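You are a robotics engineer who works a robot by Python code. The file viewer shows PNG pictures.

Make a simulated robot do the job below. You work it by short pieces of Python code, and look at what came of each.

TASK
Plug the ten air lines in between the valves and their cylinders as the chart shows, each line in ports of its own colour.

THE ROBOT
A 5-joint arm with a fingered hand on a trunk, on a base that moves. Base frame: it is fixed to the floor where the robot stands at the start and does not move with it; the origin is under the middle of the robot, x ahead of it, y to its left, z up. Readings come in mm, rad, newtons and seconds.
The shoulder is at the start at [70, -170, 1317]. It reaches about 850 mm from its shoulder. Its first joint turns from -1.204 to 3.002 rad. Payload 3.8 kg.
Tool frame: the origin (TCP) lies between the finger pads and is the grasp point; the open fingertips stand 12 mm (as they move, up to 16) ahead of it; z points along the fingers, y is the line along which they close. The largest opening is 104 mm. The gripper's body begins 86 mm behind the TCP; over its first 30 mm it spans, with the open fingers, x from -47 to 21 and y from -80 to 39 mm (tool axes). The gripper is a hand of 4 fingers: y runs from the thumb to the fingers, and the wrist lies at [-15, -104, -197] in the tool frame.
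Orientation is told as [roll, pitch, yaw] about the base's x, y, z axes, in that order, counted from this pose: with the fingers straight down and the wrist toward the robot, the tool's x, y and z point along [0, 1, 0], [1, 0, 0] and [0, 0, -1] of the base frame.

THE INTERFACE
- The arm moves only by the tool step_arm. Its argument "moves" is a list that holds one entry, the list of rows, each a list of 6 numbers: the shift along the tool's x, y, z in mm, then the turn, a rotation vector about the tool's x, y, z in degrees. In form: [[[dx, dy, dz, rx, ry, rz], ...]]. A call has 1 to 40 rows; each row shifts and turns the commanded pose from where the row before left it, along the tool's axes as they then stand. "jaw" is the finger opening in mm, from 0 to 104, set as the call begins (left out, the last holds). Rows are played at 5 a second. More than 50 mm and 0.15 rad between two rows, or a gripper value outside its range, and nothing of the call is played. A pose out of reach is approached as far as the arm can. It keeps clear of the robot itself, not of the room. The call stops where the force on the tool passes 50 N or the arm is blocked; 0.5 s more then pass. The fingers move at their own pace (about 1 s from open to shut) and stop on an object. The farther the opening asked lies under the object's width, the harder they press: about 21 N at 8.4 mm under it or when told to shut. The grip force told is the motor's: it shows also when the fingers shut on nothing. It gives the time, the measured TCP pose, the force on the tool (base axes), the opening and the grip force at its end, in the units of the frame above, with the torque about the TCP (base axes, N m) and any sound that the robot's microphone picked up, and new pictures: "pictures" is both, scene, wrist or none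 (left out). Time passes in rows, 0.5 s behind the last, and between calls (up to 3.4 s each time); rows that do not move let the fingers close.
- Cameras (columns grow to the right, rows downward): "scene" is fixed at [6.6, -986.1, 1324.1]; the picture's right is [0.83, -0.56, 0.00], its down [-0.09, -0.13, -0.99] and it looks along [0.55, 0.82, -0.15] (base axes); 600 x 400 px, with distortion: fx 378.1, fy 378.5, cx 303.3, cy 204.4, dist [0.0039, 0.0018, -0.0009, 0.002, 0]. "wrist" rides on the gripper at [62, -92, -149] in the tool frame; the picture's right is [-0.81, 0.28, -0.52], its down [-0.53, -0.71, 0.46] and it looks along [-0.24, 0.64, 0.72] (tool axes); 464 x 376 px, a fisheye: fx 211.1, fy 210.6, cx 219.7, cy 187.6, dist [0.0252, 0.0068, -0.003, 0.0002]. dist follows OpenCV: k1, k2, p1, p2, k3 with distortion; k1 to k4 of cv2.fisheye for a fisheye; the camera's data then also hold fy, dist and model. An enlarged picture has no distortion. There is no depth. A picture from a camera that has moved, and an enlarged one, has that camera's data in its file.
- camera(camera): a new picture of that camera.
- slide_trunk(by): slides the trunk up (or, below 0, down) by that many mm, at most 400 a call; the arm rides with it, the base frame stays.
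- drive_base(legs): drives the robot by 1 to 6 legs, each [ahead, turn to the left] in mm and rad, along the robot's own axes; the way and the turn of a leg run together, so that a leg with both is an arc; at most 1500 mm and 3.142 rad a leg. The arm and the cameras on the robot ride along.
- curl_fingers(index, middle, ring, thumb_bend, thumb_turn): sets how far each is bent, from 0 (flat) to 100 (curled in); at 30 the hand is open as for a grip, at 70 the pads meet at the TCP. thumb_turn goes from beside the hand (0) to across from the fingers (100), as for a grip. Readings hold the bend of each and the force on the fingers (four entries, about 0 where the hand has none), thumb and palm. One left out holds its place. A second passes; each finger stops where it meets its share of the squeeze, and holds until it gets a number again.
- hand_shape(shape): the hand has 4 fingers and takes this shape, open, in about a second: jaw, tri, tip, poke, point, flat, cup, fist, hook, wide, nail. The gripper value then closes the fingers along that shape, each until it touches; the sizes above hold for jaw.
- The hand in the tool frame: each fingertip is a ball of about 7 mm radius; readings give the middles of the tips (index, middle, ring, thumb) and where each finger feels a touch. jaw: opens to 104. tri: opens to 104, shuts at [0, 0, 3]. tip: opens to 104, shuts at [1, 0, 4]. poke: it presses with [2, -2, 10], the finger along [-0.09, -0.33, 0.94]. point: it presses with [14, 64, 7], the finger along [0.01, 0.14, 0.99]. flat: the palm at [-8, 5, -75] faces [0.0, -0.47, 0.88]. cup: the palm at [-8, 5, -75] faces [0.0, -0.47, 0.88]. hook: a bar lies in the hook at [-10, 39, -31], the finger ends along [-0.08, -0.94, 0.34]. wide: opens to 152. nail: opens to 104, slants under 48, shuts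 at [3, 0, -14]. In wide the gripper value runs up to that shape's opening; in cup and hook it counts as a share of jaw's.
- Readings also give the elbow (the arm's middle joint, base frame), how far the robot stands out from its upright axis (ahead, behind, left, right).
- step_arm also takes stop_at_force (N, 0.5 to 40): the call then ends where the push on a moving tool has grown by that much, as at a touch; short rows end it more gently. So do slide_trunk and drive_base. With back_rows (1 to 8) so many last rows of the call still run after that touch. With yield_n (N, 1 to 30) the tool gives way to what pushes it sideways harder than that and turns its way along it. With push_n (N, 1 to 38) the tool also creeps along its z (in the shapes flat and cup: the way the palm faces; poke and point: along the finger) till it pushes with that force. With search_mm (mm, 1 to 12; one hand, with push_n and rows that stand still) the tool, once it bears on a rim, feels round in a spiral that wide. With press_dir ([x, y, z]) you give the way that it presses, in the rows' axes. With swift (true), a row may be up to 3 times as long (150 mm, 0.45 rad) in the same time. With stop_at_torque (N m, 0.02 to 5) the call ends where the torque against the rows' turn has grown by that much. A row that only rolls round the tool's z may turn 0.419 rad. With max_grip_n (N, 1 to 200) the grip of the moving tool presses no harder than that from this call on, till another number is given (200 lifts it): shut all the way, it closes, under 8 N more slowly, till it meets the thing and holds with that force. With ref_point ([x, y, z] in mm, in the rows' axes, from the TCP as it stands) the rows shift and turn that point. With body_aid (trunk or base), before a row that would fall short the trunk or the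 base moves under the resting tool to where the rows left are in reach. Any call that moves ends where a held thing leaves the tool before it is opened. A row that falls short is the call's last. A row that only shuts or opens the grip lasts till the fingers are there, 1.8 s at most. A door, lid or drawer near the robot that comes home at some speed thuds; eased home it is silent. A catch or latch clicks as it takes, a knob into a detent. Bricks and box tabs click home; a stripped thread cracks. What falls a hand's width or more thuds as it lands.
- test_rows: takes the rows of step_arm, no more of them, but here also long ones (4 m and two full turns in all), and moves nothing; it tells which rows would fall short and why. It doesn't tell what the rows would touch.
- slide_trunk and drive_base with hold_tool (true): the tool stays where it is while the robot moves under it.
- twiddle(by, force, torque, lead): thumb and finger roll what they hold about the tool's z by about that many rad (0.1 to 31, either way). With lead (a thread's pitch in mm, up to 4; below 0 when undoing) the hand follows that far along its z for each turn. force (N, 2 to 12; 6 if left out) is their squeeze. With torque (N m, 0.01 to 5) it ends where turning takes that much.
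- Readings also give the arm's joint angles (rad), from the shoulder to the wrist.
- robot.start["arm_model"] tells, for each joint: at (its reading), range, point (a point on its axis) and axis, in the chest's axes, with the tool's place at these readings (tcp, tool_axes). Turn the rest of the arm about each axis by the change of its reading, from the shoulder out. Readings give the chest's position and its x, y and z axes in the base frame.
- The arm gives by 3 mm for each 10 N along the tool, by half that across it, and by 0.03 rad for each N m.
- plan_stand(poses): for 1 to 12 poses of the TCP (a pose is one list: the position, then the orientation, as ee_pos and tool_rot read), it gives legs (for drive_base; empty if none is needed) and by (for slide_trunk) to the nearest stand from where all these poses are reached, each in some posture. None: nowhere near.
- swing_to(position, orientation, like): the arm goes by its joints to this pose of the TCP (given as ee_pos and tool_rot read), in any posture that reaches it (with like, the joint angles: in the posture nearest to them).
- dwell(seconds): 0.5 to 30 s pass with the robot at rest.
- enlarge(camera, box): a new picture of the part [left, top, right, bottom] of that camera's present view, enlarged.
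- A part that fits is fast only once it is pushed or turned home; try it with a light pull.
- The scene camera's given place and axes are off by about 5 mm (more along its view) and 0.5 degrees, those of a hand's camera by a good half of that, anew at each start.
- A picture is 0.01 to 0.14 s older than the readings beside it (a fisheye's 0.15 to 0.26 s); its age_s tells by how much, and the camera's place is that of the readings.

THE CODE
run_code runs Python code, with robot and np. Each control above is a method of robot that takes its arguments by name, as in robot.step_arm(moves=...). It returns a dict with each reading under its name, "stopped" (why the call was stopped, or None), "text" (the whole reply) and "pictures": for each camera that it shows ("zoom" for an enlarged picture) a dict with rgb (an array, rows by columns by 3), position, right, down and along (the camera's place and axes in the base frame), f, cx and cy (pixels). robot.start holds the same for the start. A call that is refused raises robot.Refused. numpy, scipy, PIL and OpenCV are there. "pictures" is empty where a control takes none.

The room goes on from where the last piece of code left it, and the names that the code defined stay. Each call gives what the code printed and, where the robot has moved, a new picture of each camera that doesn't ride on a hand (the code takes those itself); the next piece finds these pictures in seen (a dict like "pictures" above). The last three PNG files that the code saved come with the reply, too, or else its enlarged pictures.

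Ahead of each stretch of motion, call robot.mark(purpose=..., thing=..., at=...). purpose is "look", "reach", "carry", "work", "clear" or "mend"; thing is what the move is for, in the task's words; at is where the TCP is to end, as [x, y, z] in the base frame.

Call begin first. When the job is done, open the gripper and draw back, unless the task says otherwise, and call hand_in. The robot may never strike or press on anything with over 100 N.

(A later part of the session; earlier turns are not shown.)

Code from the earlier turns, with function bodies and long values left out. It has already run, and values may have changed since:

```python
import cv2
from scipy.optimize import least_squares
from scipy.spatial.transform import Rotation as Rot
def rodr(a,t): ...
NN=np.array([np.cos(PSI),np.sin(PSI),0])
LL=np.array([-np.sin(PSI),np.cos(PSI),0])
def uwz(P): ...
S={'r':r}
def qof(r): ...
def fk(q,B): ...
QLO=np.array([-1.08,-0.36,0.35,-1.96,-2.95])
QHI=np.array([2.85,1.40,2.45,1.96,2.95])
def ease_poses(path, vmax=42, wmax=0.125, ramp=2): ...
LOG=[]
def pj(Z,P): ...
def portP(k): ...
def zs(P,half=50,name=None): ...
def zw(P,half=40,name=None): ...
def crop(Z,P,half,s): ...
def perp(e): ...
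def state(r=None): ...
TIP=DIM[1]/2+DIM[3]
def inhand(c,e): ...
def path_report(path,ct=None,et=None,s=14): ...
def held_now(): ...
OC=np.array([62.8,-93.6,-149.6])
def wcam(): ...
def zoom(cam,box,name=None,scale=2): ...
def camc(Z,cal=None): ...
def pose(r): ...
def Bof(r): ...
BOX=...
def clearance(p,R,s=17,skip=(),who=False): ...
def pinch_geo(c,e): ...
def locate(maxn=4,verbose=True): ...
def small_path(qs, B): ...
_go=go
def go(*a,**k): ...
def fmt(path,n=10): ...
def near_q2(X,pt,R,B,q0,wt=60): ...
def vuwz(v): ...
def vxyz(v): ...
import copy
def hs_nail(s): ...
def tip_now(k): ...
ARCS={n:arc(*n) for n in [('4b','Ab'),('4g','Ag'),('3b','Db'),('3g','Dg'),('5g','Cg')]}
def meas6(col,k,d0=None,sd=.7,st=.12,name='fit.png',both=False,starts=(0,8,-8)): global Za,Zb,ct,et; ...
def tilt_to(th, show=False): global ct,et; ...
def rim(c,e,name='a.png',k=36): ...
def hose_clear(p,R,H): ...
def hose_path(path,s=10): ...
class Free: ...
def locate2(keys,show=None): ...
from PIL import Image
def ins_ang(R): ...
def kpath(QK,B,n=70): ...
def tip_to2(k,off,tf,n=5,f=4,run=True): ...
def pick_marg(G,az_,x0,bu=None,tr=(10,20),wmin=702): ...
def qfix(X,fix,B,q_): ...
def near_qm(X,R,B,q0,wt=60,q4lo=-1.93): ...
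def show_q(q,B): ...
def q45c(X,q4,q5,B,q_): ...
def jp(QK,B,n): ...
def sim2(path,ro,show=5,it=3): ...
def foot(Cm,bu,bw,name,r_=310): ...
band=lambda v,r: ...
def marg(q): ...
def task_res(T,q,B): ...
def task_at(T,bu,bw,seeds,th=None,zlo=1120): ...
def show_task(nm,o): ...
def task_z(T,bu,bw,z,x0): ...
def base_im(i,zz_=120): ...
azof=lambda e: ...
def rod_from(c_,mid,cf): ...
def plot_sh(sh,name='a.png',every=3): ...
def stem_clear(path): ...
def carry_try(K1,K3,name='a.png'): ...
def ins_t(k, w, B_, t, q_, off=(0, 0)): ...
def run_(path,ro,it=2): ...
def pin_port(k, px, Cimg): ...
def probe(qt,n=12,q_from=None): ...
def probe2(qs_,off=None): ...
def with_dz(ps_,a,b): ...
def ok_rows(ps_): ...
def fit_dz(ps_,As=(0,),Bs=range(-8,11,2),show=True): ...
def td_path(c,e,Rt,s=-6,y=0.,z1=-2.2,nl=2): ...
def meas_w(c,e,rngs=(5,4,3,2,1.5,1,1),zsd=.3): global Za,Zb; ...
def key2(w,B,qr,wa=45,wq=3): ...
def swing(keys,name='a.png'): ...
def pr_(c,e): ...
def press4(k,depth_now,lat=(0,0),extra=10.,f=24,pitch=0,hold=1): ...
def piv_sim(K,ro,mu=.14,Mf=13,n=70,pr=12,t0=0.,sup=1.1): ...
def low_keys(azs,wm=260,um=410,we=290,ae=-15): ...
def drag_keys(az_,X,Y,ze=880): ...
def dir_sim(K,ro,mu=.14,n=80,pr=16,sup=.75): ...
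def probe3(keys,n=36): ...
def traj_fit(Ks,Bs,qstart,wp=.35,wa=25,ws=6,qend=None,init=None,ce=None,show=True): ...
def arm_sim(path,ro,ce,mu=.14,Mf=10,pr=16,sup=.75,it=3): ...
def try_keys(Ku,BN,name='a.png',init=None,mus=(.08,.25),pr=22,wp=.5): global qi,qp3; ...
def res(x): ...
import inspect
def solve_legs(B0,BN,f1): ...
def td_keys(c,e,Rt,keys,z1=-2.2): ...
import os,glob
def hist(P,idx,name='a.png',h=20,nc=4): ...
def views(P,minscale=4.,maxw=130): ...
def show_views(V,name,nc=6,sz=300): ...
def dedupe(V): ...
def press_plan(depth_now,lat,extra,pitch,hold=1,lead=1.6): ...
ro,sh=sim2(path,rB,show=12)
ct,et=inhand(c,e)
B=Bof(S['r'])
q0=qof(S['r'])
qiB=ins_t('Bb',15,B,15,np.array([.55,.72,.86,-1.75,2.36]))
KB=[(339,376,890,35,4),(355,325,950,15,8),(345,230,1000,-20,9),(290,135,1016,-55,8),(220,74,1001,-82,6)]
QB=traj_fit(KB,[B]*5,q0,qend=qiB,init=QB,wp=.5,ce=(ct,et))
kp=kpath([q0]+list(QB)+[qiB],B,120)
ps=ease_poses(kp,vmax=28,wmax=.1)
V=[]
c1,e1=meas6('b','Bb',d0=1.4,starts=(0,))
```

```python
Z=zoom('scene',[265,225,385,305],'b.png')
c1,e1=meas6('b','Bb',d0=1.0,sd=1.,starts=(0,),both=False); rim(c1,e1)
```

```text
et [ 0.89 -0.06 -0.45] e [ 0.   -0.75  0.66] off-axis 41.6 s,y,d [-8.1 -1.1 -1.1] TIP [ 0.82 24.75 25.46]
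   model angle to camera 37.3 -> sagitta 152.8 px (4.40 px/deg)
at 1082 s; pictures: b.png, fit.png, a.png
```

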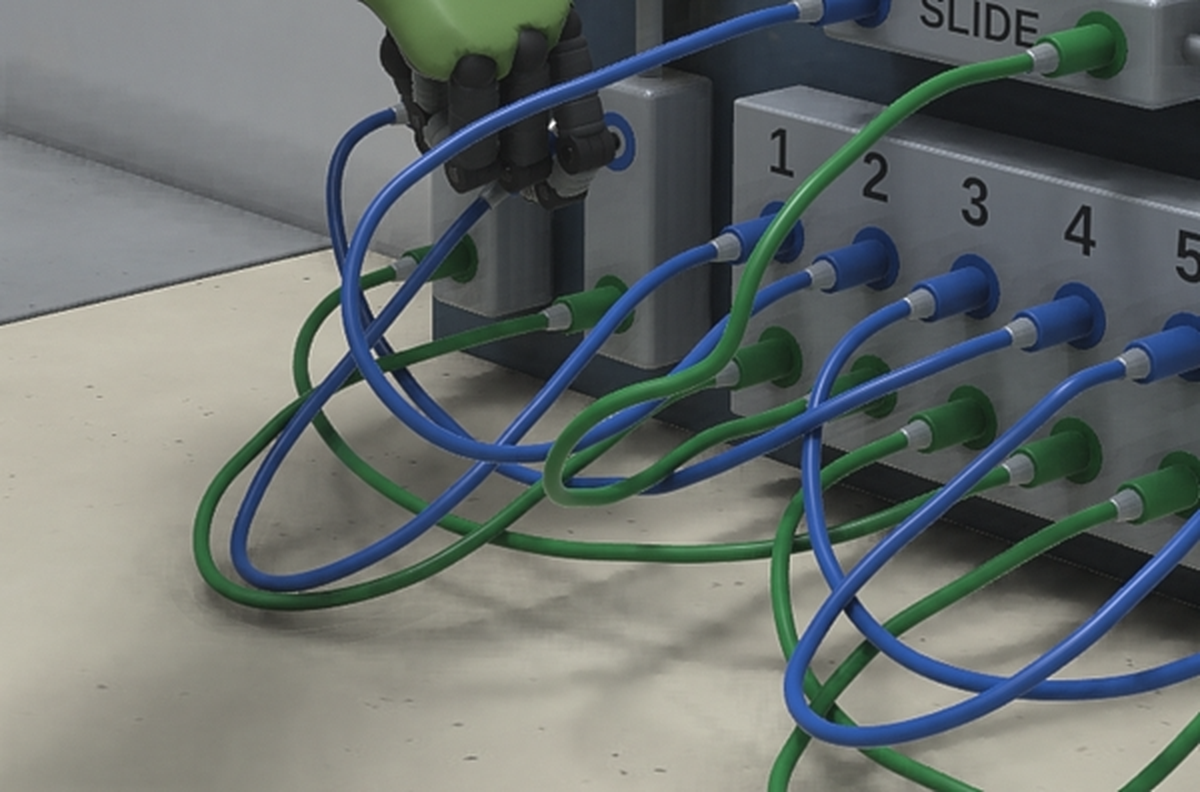

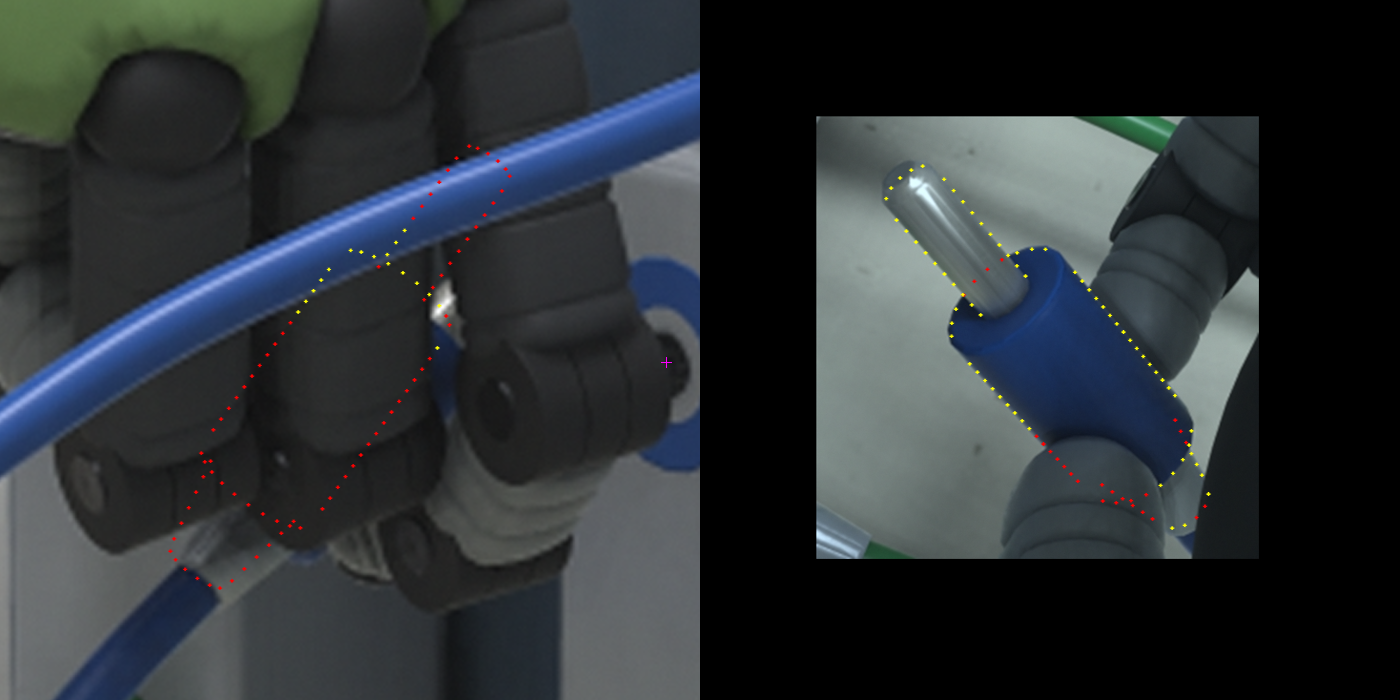

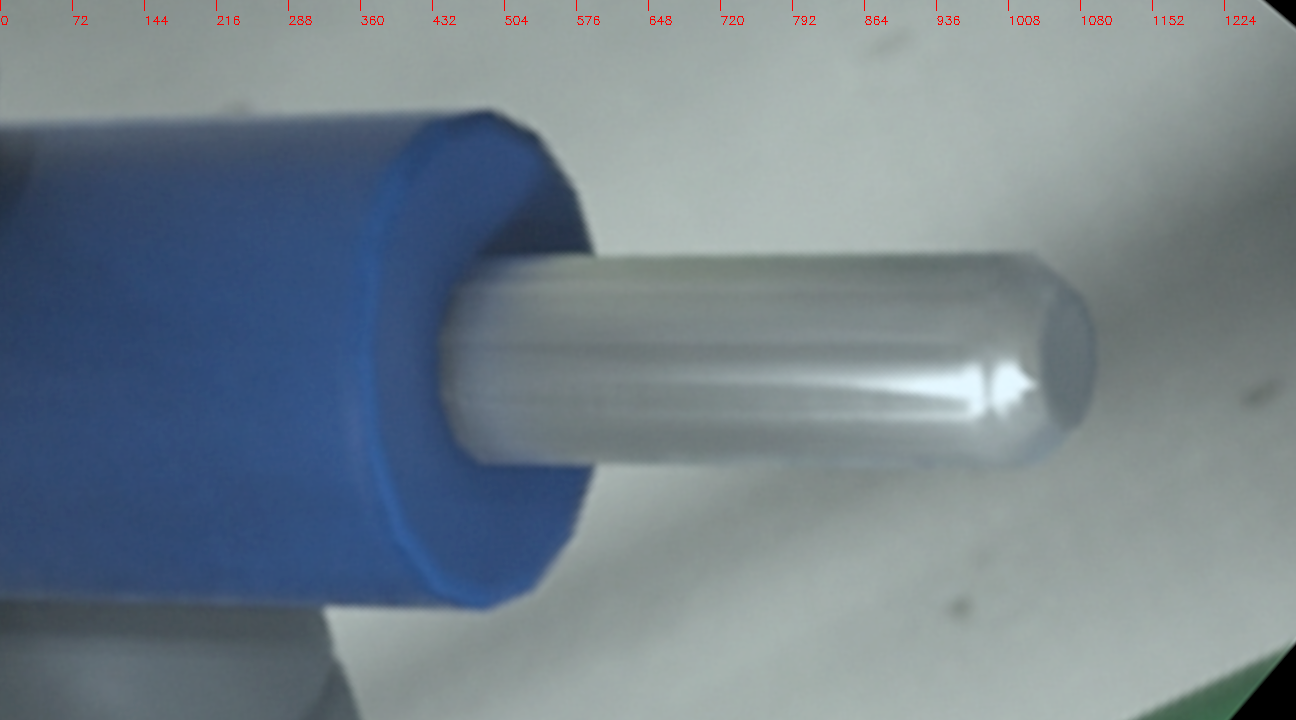

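```python
def refit(th,d0=1.3,k='Bb'):
    global ct,et
    for _ in range(3):
        c_,e_=tilt_to(th); s_,y_,d_=pinch_geo(c_,e_); o=camc(wcam())[0]; los=(c_-o)/np.linalg.norm(c_-o)
        d1=pinch_geo(c_+los,e_)[2]-d_; c_=c_+los*(d0-d_)/d1; ct,et=inhand(c_,e_)
        out=meas6('b',k,d0=d0,starts=(0,),st=.003)
    return out
c1,e1=refit(27)
def free_piv(ro,G,yax,e0,it=14,mu=.05):
    ro=copy.deepcopy(ro); ro.mu=mu; e_=e0-yax*(e0@yax); e_/=np.linalg.norm(e_)
    for i in range(it):
        for _ in range(2): m=ro.step0(G+6.5*e_,e_,it=20)
        dn=np.cross(e_,yax); Mu=m@dn/1e3; e_=rodr(yax,np.radians(np.clip(Mu*.9,-6,6)))@e_
    return ro,e_,m/1e3
Gu=uwz(c1-6.5*e1); yax=vuwz(pose(S['r'])[1][:,1]); print(Gu,yax,vuwz(e1), np.linalg.det(np.array([vxyz(x) for x in np.eye(3)])))
ro1,e_,m=free_piv(ro,Gu,yax,np.array([0,-1.,0.1])); print(e_,np.degrees(np.arcsin(e_[2])),m,np.round(ro1.x[::3]).tolist())
```

```text
et [ 0.94  0.06 -0.34] e [-0.1  -0.82  0.56] off-axis 34.6 s,y,d [-5.7  0.6  0.6] TIP [-4.62 22.81 18.57]
   et [ 0.94  0.06 -0.34] e [-0.11 -0.83  0.55] off-axis 34.3 s,y,d [-5.7  0.6  0.6] TIP [-4.71 22.73 18.42]
   et [ 0.94  0.06 -0.34] e [-0.11 -0.83  0.55] off-axis 34.3 s,y,d [-5.6  0.6  0.6] TIP [-4.74 22.72 18.36]
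[179.    53.46 968.3 ] [-1.   -0.   -0.08] [-0.11 -0.83  0.55] 0.9999999999999999
[-0.06 -0.58  0.81] 54.00466979874371 [10.46 -0.04  0.8 ] [[179.0, 50.0, 974.0], [185.0, 85.0, 925.0], [190.0, 122.0, 886.0], [176.0, 165.0, 857.0], [135.0, 197.0, 855.0], [90.0, 191.0, 881.0], [73.0, 154.0, 915.0], [80.0, 107.0, 940.0], [91.0, 55.0, 953.0], [92.0, 0.0, 954.0]]
at 1082 s; pictures: fit.png
```

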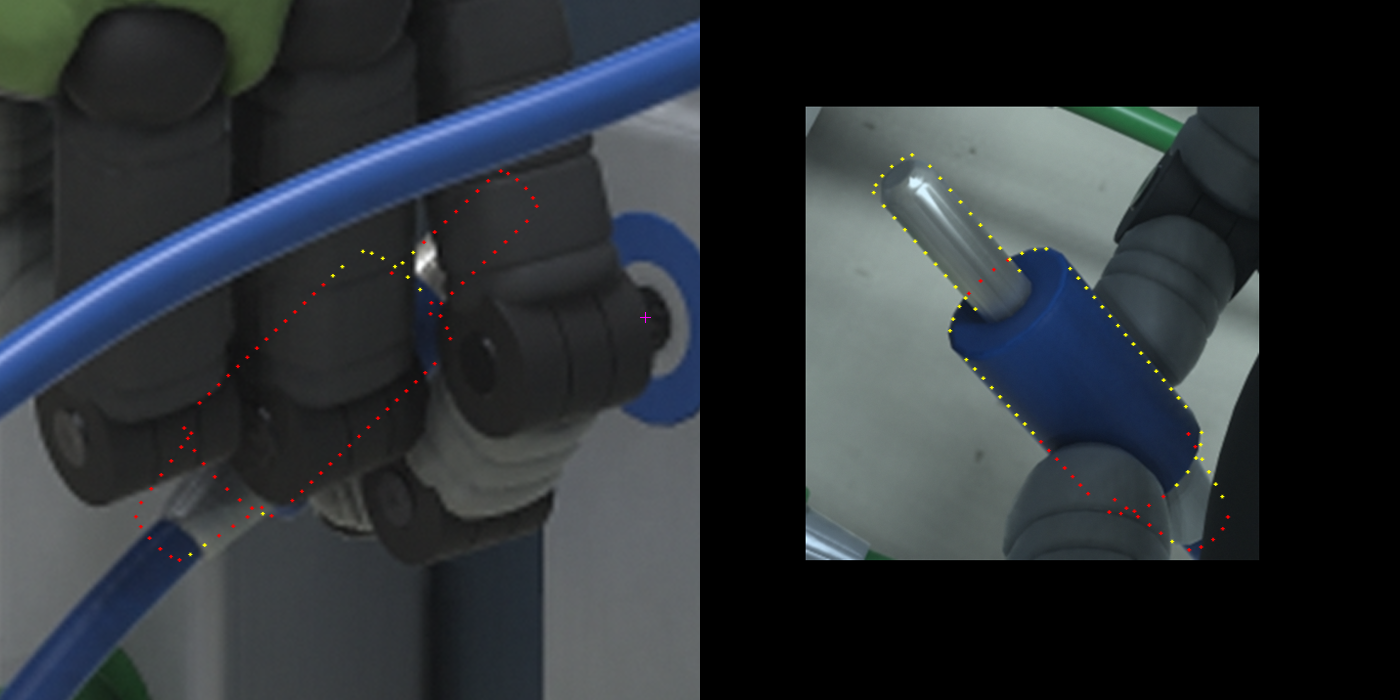

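```python
def circ(c,e,s,r,an):
    a,b=perp(e); return c+e*s+r*(np.outer(np.cos(an),a)+np.outer(np.sin(an),b))
CIRC=[(-12.8,6.9),(12.8,6.9),(12.8,2.9),(29.6,2.9),(30.7,1.9),(-12.8,5.2),(-23.6,3.3)]
def over2(Z,c,e,size=900,half=26,cen=8,extra=[],ring=None):
    o,M=camc(Z); X=c+e*cen; a,b=perp((X-o)/np.linalg.norm(X-o)); k=max(np.linalg.norm(pj(Z,X+a)-pj(Z,X)),np.linalg.norm(pj(Z,X+b)-pj(Z,X))); h=int(half*k); C=crop(Z,X,h,size/(2*h)); im=cv2.resize(C['rgb'],(size,size)); im=np.clip((im/255.)**.7*255,0,255).astype(np.uint8).copy()
    for s_,r_ in CIRC:
        for u,v in pj(C,circ(c,e,s_,r_,np.arange(0,6.28,6.28/(36 if r_>5 else 20)))): cv2.circle(im,(int(u*16),int(v*16)),18,(255,255,0),-1,cv2.LINE_AA,4)
    if ring is not None:
        for r_ in (3.2,6.2,12.2):
            for u,v in pj(C,circ(portP(ring),NN,0,r_,np.arange(0,6.28,6.28/36))): cv2.circle(im,(int(u*16),int(v*16)),18,(255,0,0),-1,cv2.LINE_AA,4)
    return im,C
c1,e1=held_now(); Zb=zw(c1+8*e1,24); Za=zs(c1,14)
im1,Cw=over2(Zb,c1,e1); im2,Cs=over2(Za,c1,e1,half=36,ring='Bb'); Image.fromarray(np.hstack([im1,im2])).save('a.png')
Image.fromarray(np.hstack([np.clip((cv2.resize(C_['rgb'],(900,900))/255.)**.7*255,0,255).astype(np.uint8) for C_ in (Cw,Cs)])).save('b.png'); print(Cw['rgb'].shape,Cs['rgb'].shape)
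```

```text
(900, 900, 3) (900, 900, 3)
at 1082 s; pictures: a.png, b.png
```

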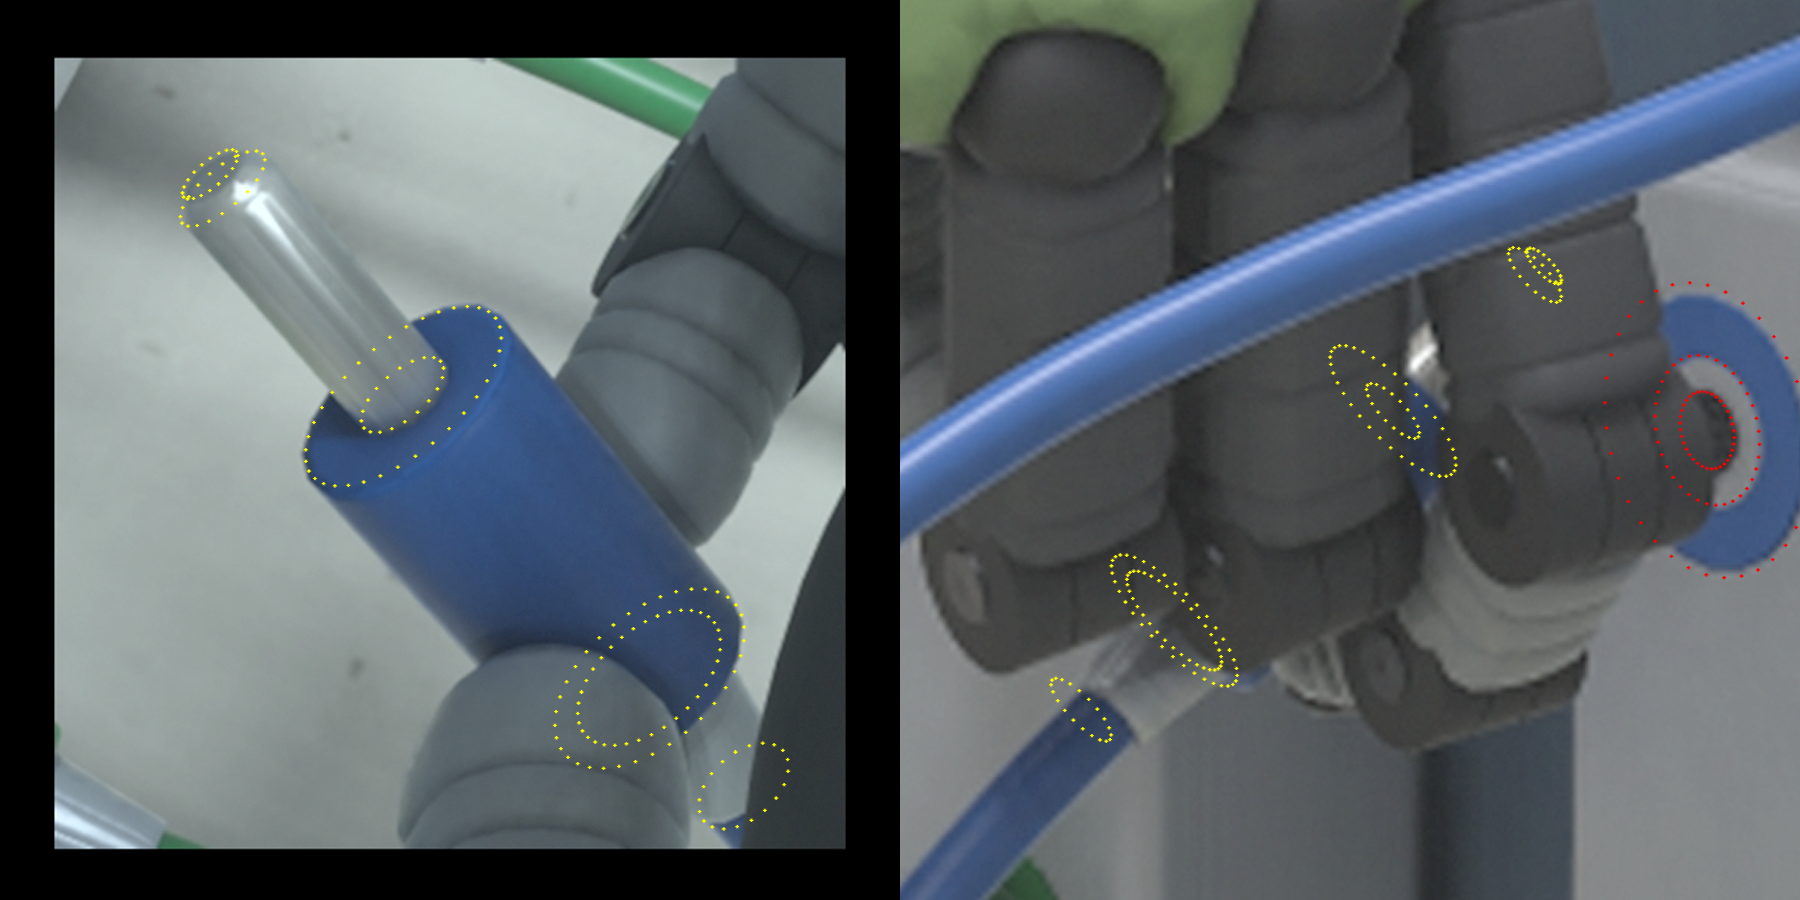

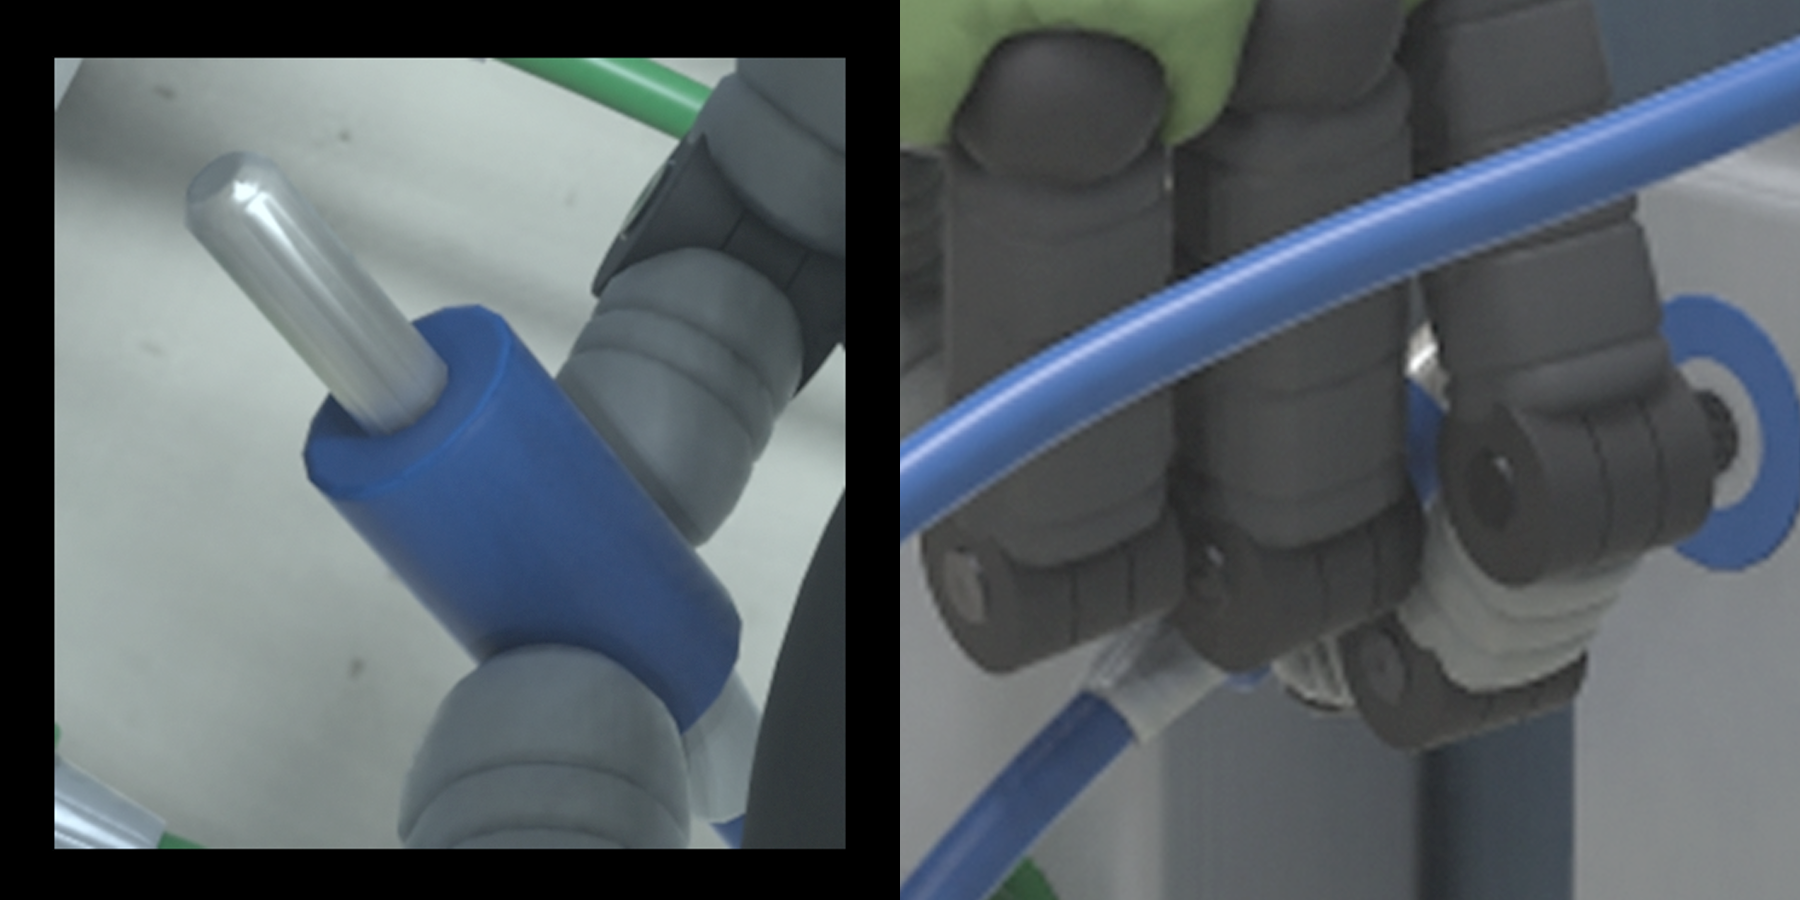

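```python
def pfit(c,e,obs,dsd=.8,d0=1.2,verbose=True):
    # obs: (camera, kind, params, points, sd px)
    a0,b0=perp(e); an=np.arange(0,6.2832,.02)
    def res(x):
        c_=c+x[:3]; e_=e+a0*x[3]/30+b0*x[4]/30; e_=e_/np.linalg.norm(e_); out=[]
        for Z_,kind,par,pts,sd in obs:
            pts=np.array(pts,float)
            if kind=='pt': out.append((pj(Z_,c_+e_*par)-pts).ravel()/sd)
            elif kind=='circ':
                U=pj(Z_,circ(c_,e_,par[0],par[1],an)); ce=U.mean(0)
                for p_ in pts:
                    i=np.linalg.norm(U-p_,axis=1).argmin(); t=U[(i+1)%len(U)]-U[i-1]; n=np.array([t[1],-t[0]])/np.linalg.norm(t); out.append([(p_-U[i])@n/sd])
            else:
                o,M=camc(Z_)
                for p_ in pts:
                    d=M@np.array([(p_[0]-Z_['cx'])/Z_['f'],(p_[1]-Z_['cy'])/Z_.get('fy',Z_['f']),1.]); n=np.cross(d,e_); n/=np.linalg.norm(n); out.append([(abs((c_-o)@n)-par)*Z_['f']/np.linalg.norm(c_-o)/sd])
        s_,y_,d_=pinch_geo(c_,e_); out.append([(d_-d0)/dsd,(y_-.3)/1.]); return np.concatenate(out)
    s=least_squares(res,np.zeros(5),loss='soft_l1',f_scale=1.5,diff_step=None); x=s.x; c_=c+x[:3]; e_=e+a0*x[3]/30+b0*x[4]/30; e_/=np.linalg.norm(e_)
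    if verbose: print('   res',np.round(res(x),1).tolist()); print('   et',inhand(c_,e_)[1],'e',vuwz(e_),'off-axis',np.degrees(np.arccos(e_@NN)).round(1),'syd',np.round(pinch_geo(c_,e_),1),'TIP',uwz(c_+e_*TIP)-uwz(portP('Bb')))
    return c_,e_
obs=[(Cw,'pt',30.7,(213,177),2),(Cw,'circ',(12.8,6.8),[(416,322),(440,310),(470,305),(326,398),(310,425),(304,455)],3),(Cw,'circ',(12.7,6.9),[(345,497),(400,478),(450,438),(490,390)],5),(Cw,'circ',(12.8,2.9),[(385,433),(415,420),(440,398)],4),
     (Cw,'sil',6.9,[(320,490),(478,658),(512,328),(737,612)],2.5),(Cw,'sil',2.9,[(190,220),(330,395),(274,165),(412,322)],2.5),(Cw,'circ',(-12.7,6.9),[(740,630),(735,665),(715,698),(685,728)],3)]
c2,e2=pfit(c1,e1,obs)
obs2=obs+[(Cs,'circ',(12.8,6.8),[(508,382),(545,412)],5),(Cs,'circ',(-23.6,3.3),[(190,692),(215,710),(238,738)],8),(Cs,'circ',(-12.7,6.9),[(342,689)],5)]
c3,e3=pfit(c1,e1,obs2)
im1,_=over2(Zb,c3,e3); im2,_=over2(Za,c3,e3,half=36,ring='Bb'); Image.fromarray(np.hstack([im1,im2])).save('a.png')
```

```text
res [0.8, -0.3, -0.7, 0.2, 0.7, -0.1, 0.4, 0.6, 1.2, 0.5, -0.3, -0.2, -0.3, 0.1, 0.8, 0.9, -0.9, 1.9, -0.8, -2.5, 1.2, -0.4, 1.1, 0.0, 0.6, 0.1, -0.3, -1.4, -0.3]
   et [ 0.93  0.04 -0.37] e [-0.08 -0.81  0.59] off-axis 36.3 syd [-6.3 -0.   0.1] TIP [-3.31 23.14 20.44]
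   res [1.1, 0.2, -0.7, 0.2, 0.7, -0.0, 0.6, 0.8, 1.3, 0.6, -0.3, -0.2, -0.2, 0.1, 0.8, 1.2, -0.5, 2.0, -0.9, -2.5, 1.4, -0.3, 1.1, 0.3, 1.1, 0.7, 0.3, 0.2, -1.6, -0.4, -0.9, -2.1, -2.0, -0.9, 0.1]
   et [ 0.93  0.03 -0.37] e [-0.08 -0.81  0.59] off-axis 36.2 syd [-6.   0.4  0.5] TIP [-3.68 23.16 19.85]
at 1082 s; pictures: a.png
```

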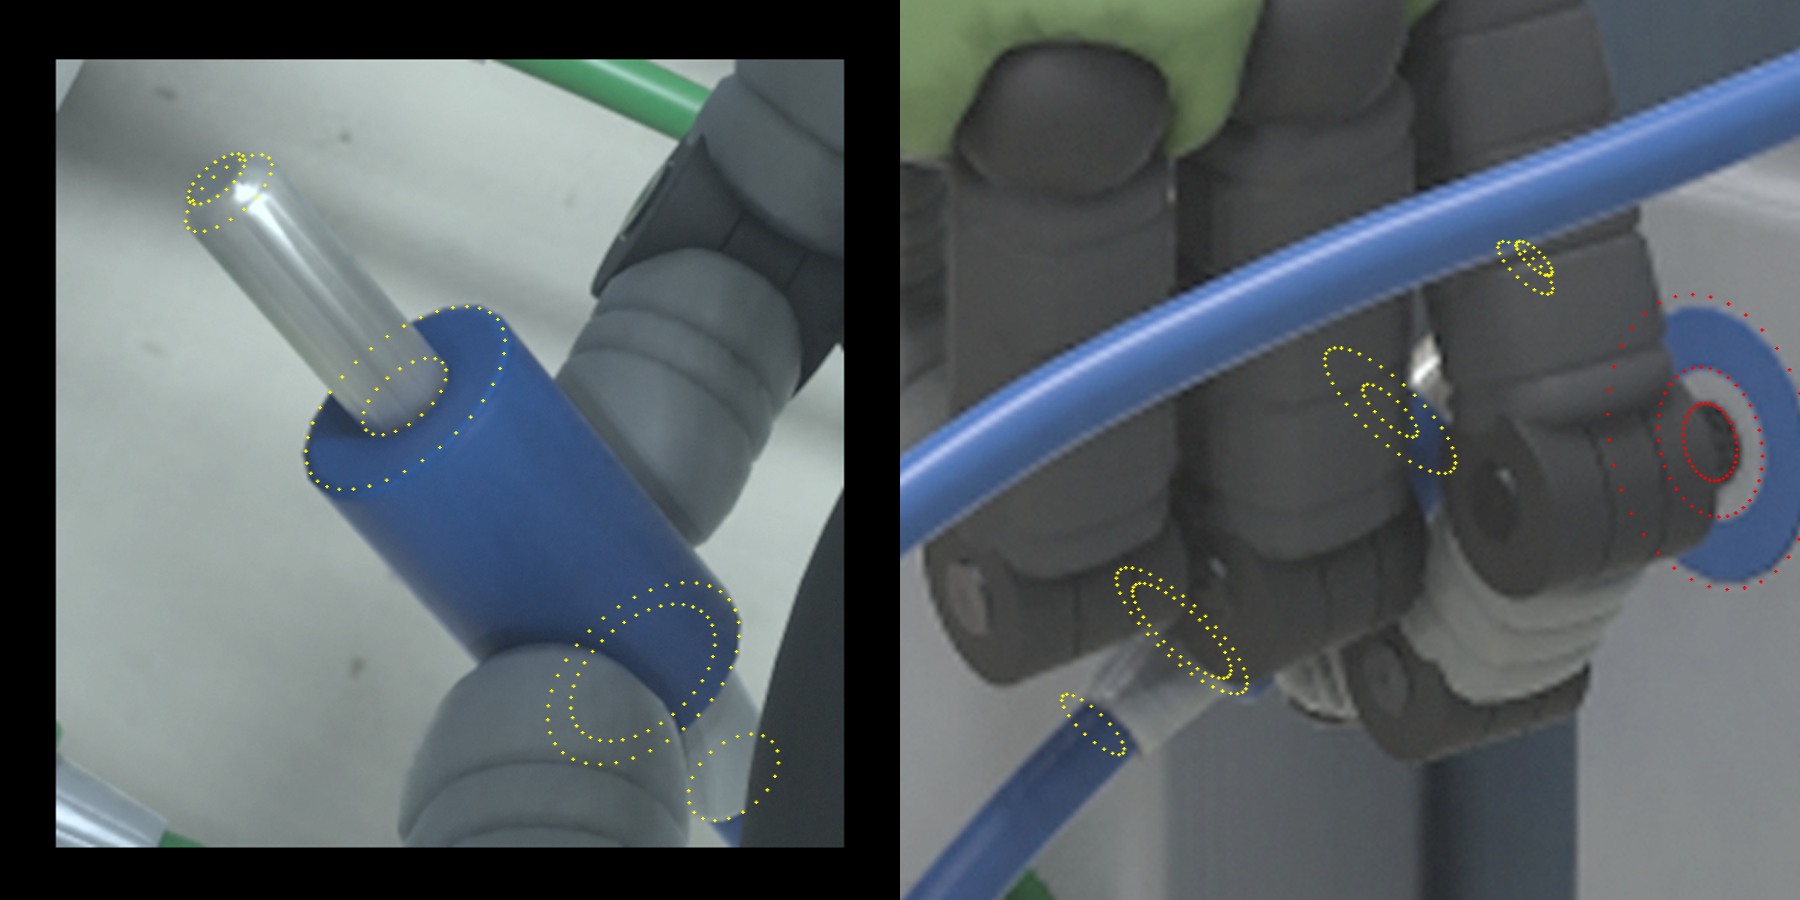

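```python
ct,et=inhand(c3,e3)
def tip_path(k,off,tf,n=5,eu=0.):
    B=Bof(S['r']); R=pose(S['r'])[1]; q=qof(S['r']); tp=ct+et*TIP; c,e=held_now(); T0=c+e*TIP; X1=portP(k)+vxyz(off); qs=[]
    def res(q_): p_,R_=fk(q_,B); return np.r_[p_+R_@tp-X1,150*((R_@et)@LL-eu),2.6*(ins_ang(R_)[1]-tf),1*(q_-q)]
    rv=Rot.from_matrix(fk(least_squares(res,q,bounds=(QLO+.02,QHI-.03)).x,B)[1]@R.T).as_rotvec()
    for i in range(n): g=(i+1)/n; g=g*g*(3-2*g)*.5+.5*g; q=near_q2(T0+(X1-T0)*g,tp,Rot.from_rotvec(rv*g).as_matrix()@R,B,q); qs.append(q)
    return small_path(qs,B),qs
for tf in (12,9,7,5):
    ps,qs=tip_path('Bb',(0,-2,1),tf); p,R=ps[-1]; print(tf,qs[-1],np.round(ins_ang(R),1),vuwz(R@et),np.round(clearance(p,R,9)),clearance(p,R,9,who=True),np.round(uwz(p+R@OC)),{k:v for k,v in hose_clear(p,R,hs_nail(9)).items() if v[0]<15},ok_rows(ps))
print(BOX)
```

```text
12 [ 0.66  0.72  0.61 -1.52  2.18] [ 7.3 11.9  7.2] [ 0.   -0.83  0.56] [19. 92. 30.] (1, 1, 0) [ 257.   11. 1107.] {} True
9 [ 0.72  0.72  0.52 -1.51  2.13] [7.  8.9 7.7] [ 0.   -0.86  0.51] [20. 94. 31.] (1, 1, 3) [ 257.    4. 1108.] {} True
7 [ 0.76  0.73  0.46 -1.5   2.09] [6.9 6.9 8.3] [ 0.   -0.88  0.48] [16. 95. 31.] (27, 1, 3) [ 256.   -1. 1108.] {} True
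5 [ 0.81  0.73  0.39 -1.48  2.06] [6.9 4.9 9.2] [ 0.   -0.89  0.45] [12. 95. 31.] (27, 1, 3) [ 255.   -5. 1109.] {} True
[(-120, 120, 882, 1004, 0), (-72, 72, 1026, 1068, 0), (-125, -70, 1041, 1054, -12), (-330, 330, 800, 1420, -37), (250, 290, 885, 995, 0), (160, 200, 885, 995, 0), (-200, -160, 885, 995, 0), (-290, -250, 885, 995, 0), (245, 295, 1025, 1062, 0), (155, 205, 1025, 1062, 0), (-205, -155, 1025, 1062, 0), (-295, -245, 1025, 1062, 0), (263, 277, 990, 1030, -12), (173, 187, 990, 1030, -12), (-187, -173, 990, 1030, -12), (-277, -263, 990, 1030, -12)]
at 1082 s; pictures: scene
```

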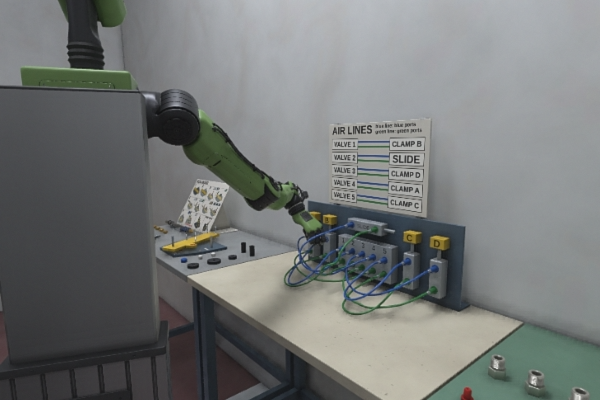

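```python
r=tip_to2('Bb',(.4,5.5,-3.4),9,n=5); print(r['stopped'])
locate2(['Bb','Bg','1b','1g'],show='b.png')
c1,e1=held_now(); Zb=zw(c1+8*e1,24); Za=zs(c1,14); print(tip_now('Bb'))
im1,Cw=over2(Zb,c1,e1,ring='Bb'); im2,Cs=over2(Za,c1,e1,half=36,ring='Bb'); Image.fromarray(np.hstack([im1,im2])).save('a.png')
Image.fromarray(np.hstack([np.clip((cv2.resize(C_['rgb'],(900,900))/255.)**.7*255,0,255).astype(np.uint8) for C_ in (Cw,Cs)])).save('c.png')
```

```text
clr [20. 89. 28.] q [ 0.76  0.71  0.45 -1.51  2.2 ] angles [2. 9. 9.]
t 1083.6 stop: None uwz [183.81  37.13 934.01] F(u,w,z) [-0.74 -0.32  0.2 ] w 10.7 gf 7.0 q [ 0.77  0.71  0.45 -1.51  2.19] zs 1386.2 {}
   err(u,w,z) [-1.53 -1.62 -0.46] deg [-0.02 -0.04 -0.12] 5 rows
   tips [3.6, 11.8, -13.8] [2.8, -12.8, -15.2] ff [5.6, 0.0, 0.1, 0.0, 5.6, 0.1] bend [74.0, 100.0, 100.0, 50.0, 100.0] touch [[2.9, 6.8, -15.4], None, None, [3.3, -6.9, -14.9]] T [-0.04, 0.01, -0.03]
   locate [] corr(u,w,z) [-0.48 -1.2   1.32] res None read- [ 0.4 -0.2  0.2] fk- [ 0.9 -0.1  1.1]
None
   locate2 ['Bg', '1b', '1g'] corr(u,w,z) [-1.13  0.19  0.55] res [0.2  0.05 0.1 ]
(array([-2.29,  4.12, -3.36]), array([-0.08, -0.86,  0.5 ]))
at 1084 s; pictures: scene, b.png, a.png, c.png
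```

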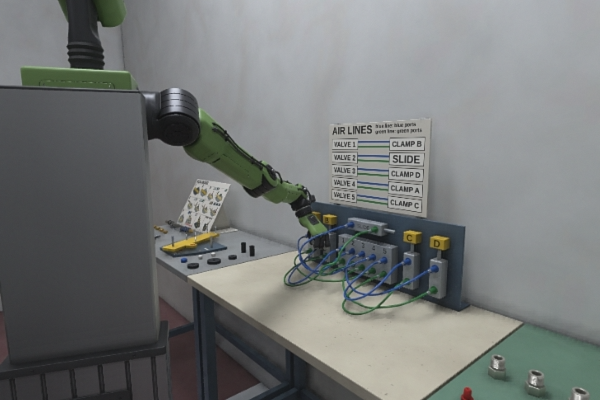

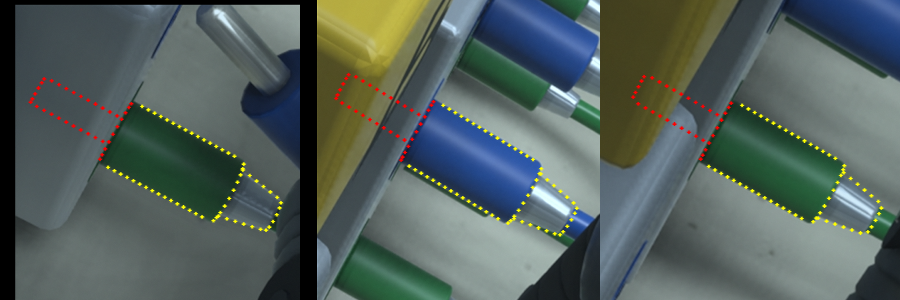

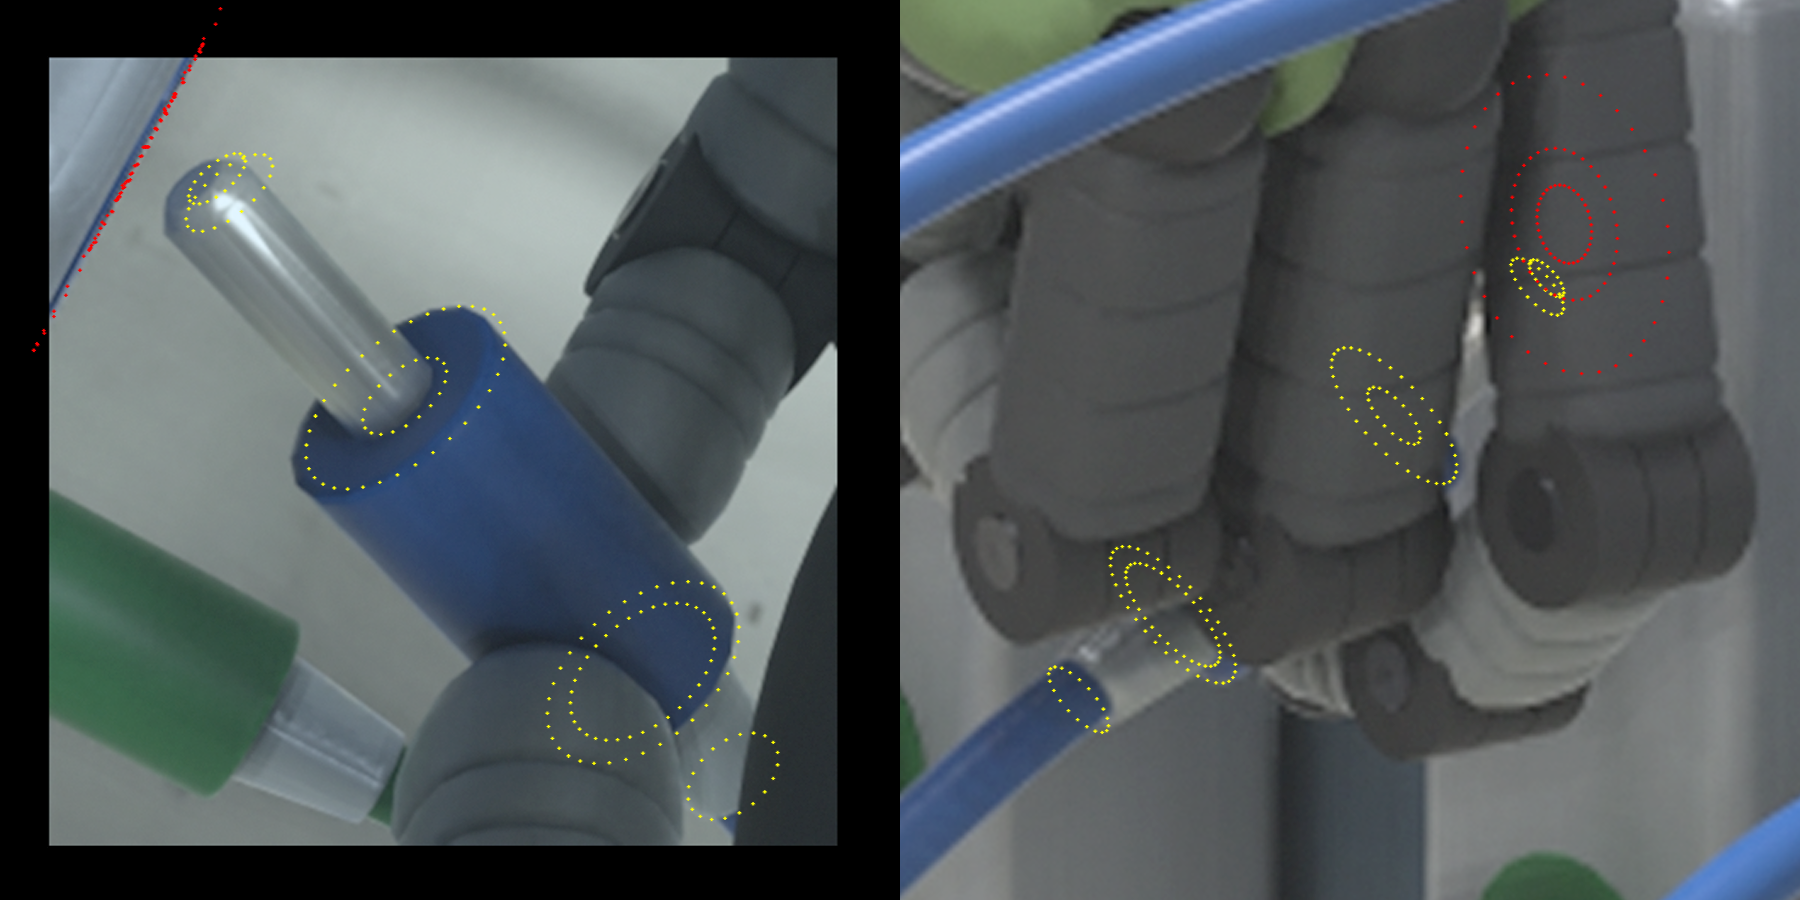

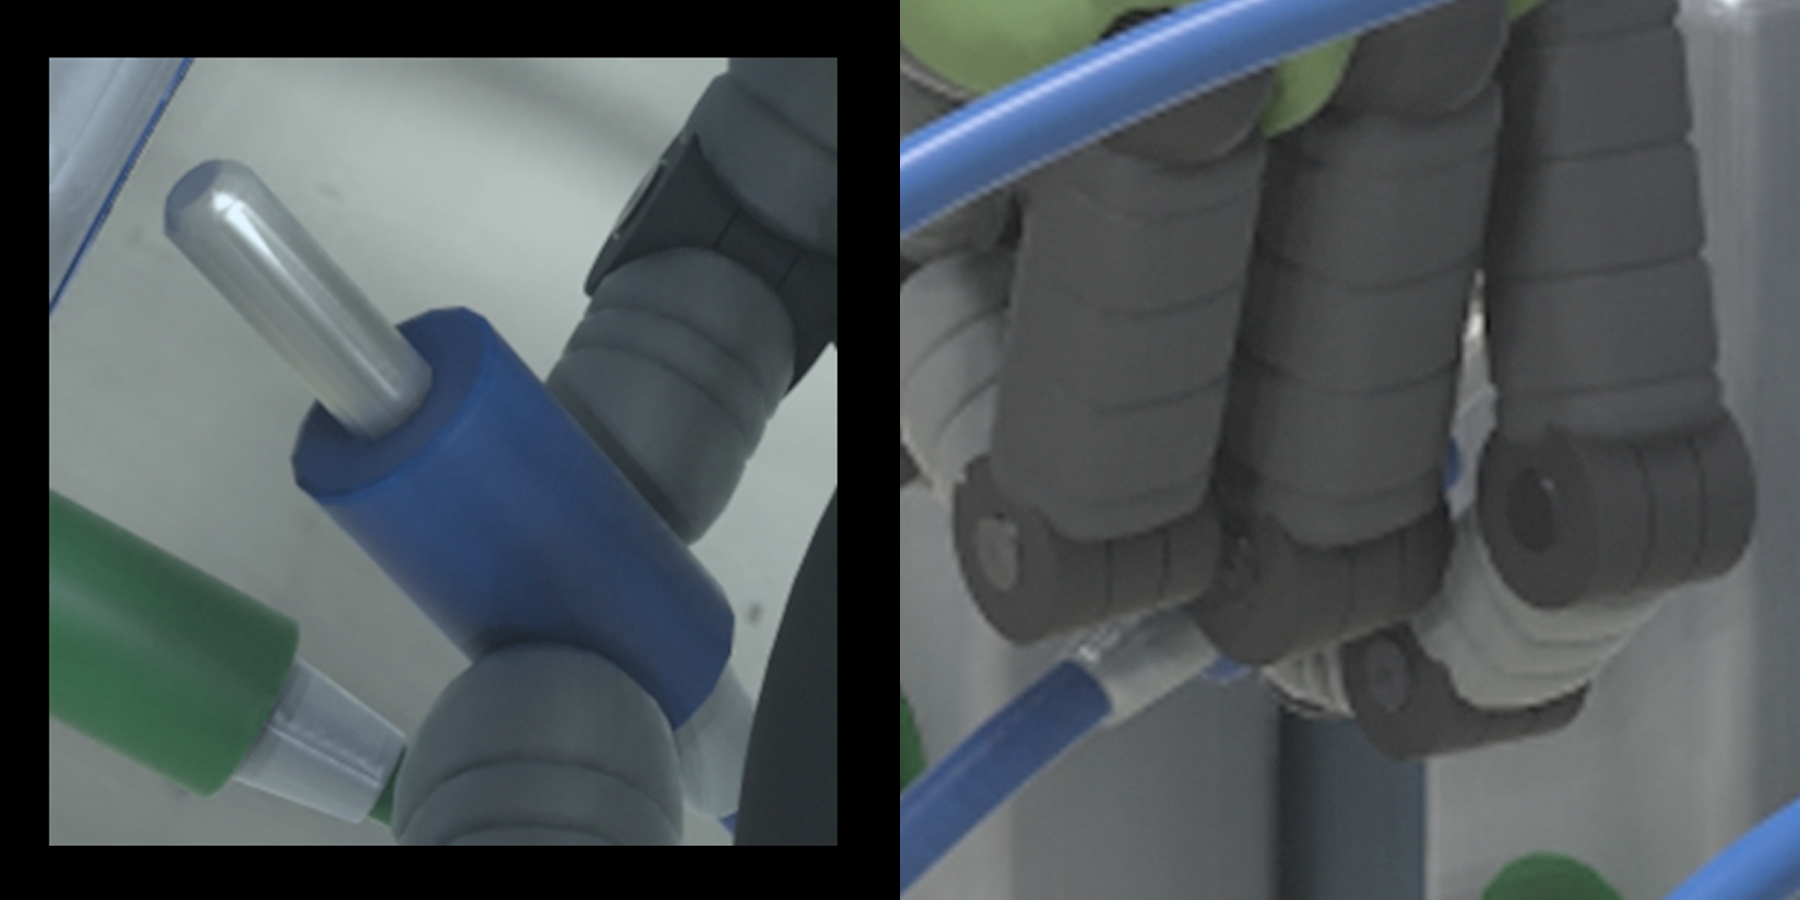

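```python
obs=[(Cw,'pt',30.7,(191,187),2),(Cw,'circ',(12.8,6.8),[(398,325),(425,313),(460,307),(315,402),(299,430),(293,460)],3),(Cw,'circ',(12.7,6.9),[(335,495),(390,478),(440,438),(478,385)],5),(Cw,'circ',(12.8,2.9),[(372,436),(400,424),(424,398)],4),
     (Cw,'sil',6.9,[(305,492),(470,660),(492,325),(730,605)],2.5),(Cw,'sil',2.9,[(168,232),(318,400),(252,170),(397,324)],2.5),(Cw,'circ',(-12.7,6.9),[(735,630),(730,662),(708,700),(678,728)],3)]
c2,e2=pfit(c1,e1,obs)
obs2=obs+[(Cs,'circ',(12.8,6.8),[(558,465)],5),(Cs,'circ',(-23.2,3.3),[(172,660),(195,680),(212,712)],8),(Cs,'circ',(-12.7,6.9),[(328,682)],4)]
c3,e3=pfit(c1,e1,obs2)
im1,_=over2(Zb,c3,e3,ring='Bb'); im2,_=over2(Za,c3,e3,half=36,ring='Bb'); Image.fromarray(np.hstack([im1,im2])).save('a.png')
Z=zw(portP('Bb')-NN*3,16); im,C=over2(Z,c3,e3,half=18,cen=35,ring='Bb'); Image.fromarray(np.hstack([np.clip((cv2.resize(C['rgb'],(900,900))/255.)**.7*255,0,255).astype(np.uint8),im])).save('b.png')
```

```text
res [0.9, -1.2, -0.0, 0.1, 0.8, -0.2, 0.3, 0.3, -0.1, 0.2, 0.0, -0.2, -0.5, 0.1, 0.1, 1.0, -0.0, 1.5, -0.8, -1.3, 0.6, -0.1, 1.7, 0.0, 0.7, 0.5, -0.3, -1.2, -0.8]
   et [ 0.94  0.03 -0.35] e [-0.07 -0.87  0.48] off-axis 29.1 syd [-7.4 -0.5  0.2] TIP [-1.    3.17 -2.96]
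   res [1.3, -0.7, 0.3, 0.4, 1.1, 0.2, 0.6, 0.7, 0.1, 0.5, 0.3, 0.1, -0.3, 0.2, 0.3, 1.4, 0.4, 1.8, -0.6, -1.2, 0.8, 0.1, 1.8, 0.4, 1.2, 1.2, 0.4, -0.4, 0.0, -0.1, -0.2, -1.3, -0.3, -0.1]
   et [ 0.94  0.03 -0.34] e [-0.08 -0.88  0.48] off-axis 28.8 syd [-6.8  0.2  0.9] TIP [-1.68  3.25 -4.23]
at 1084 s; pictures: a.png, b.png
```

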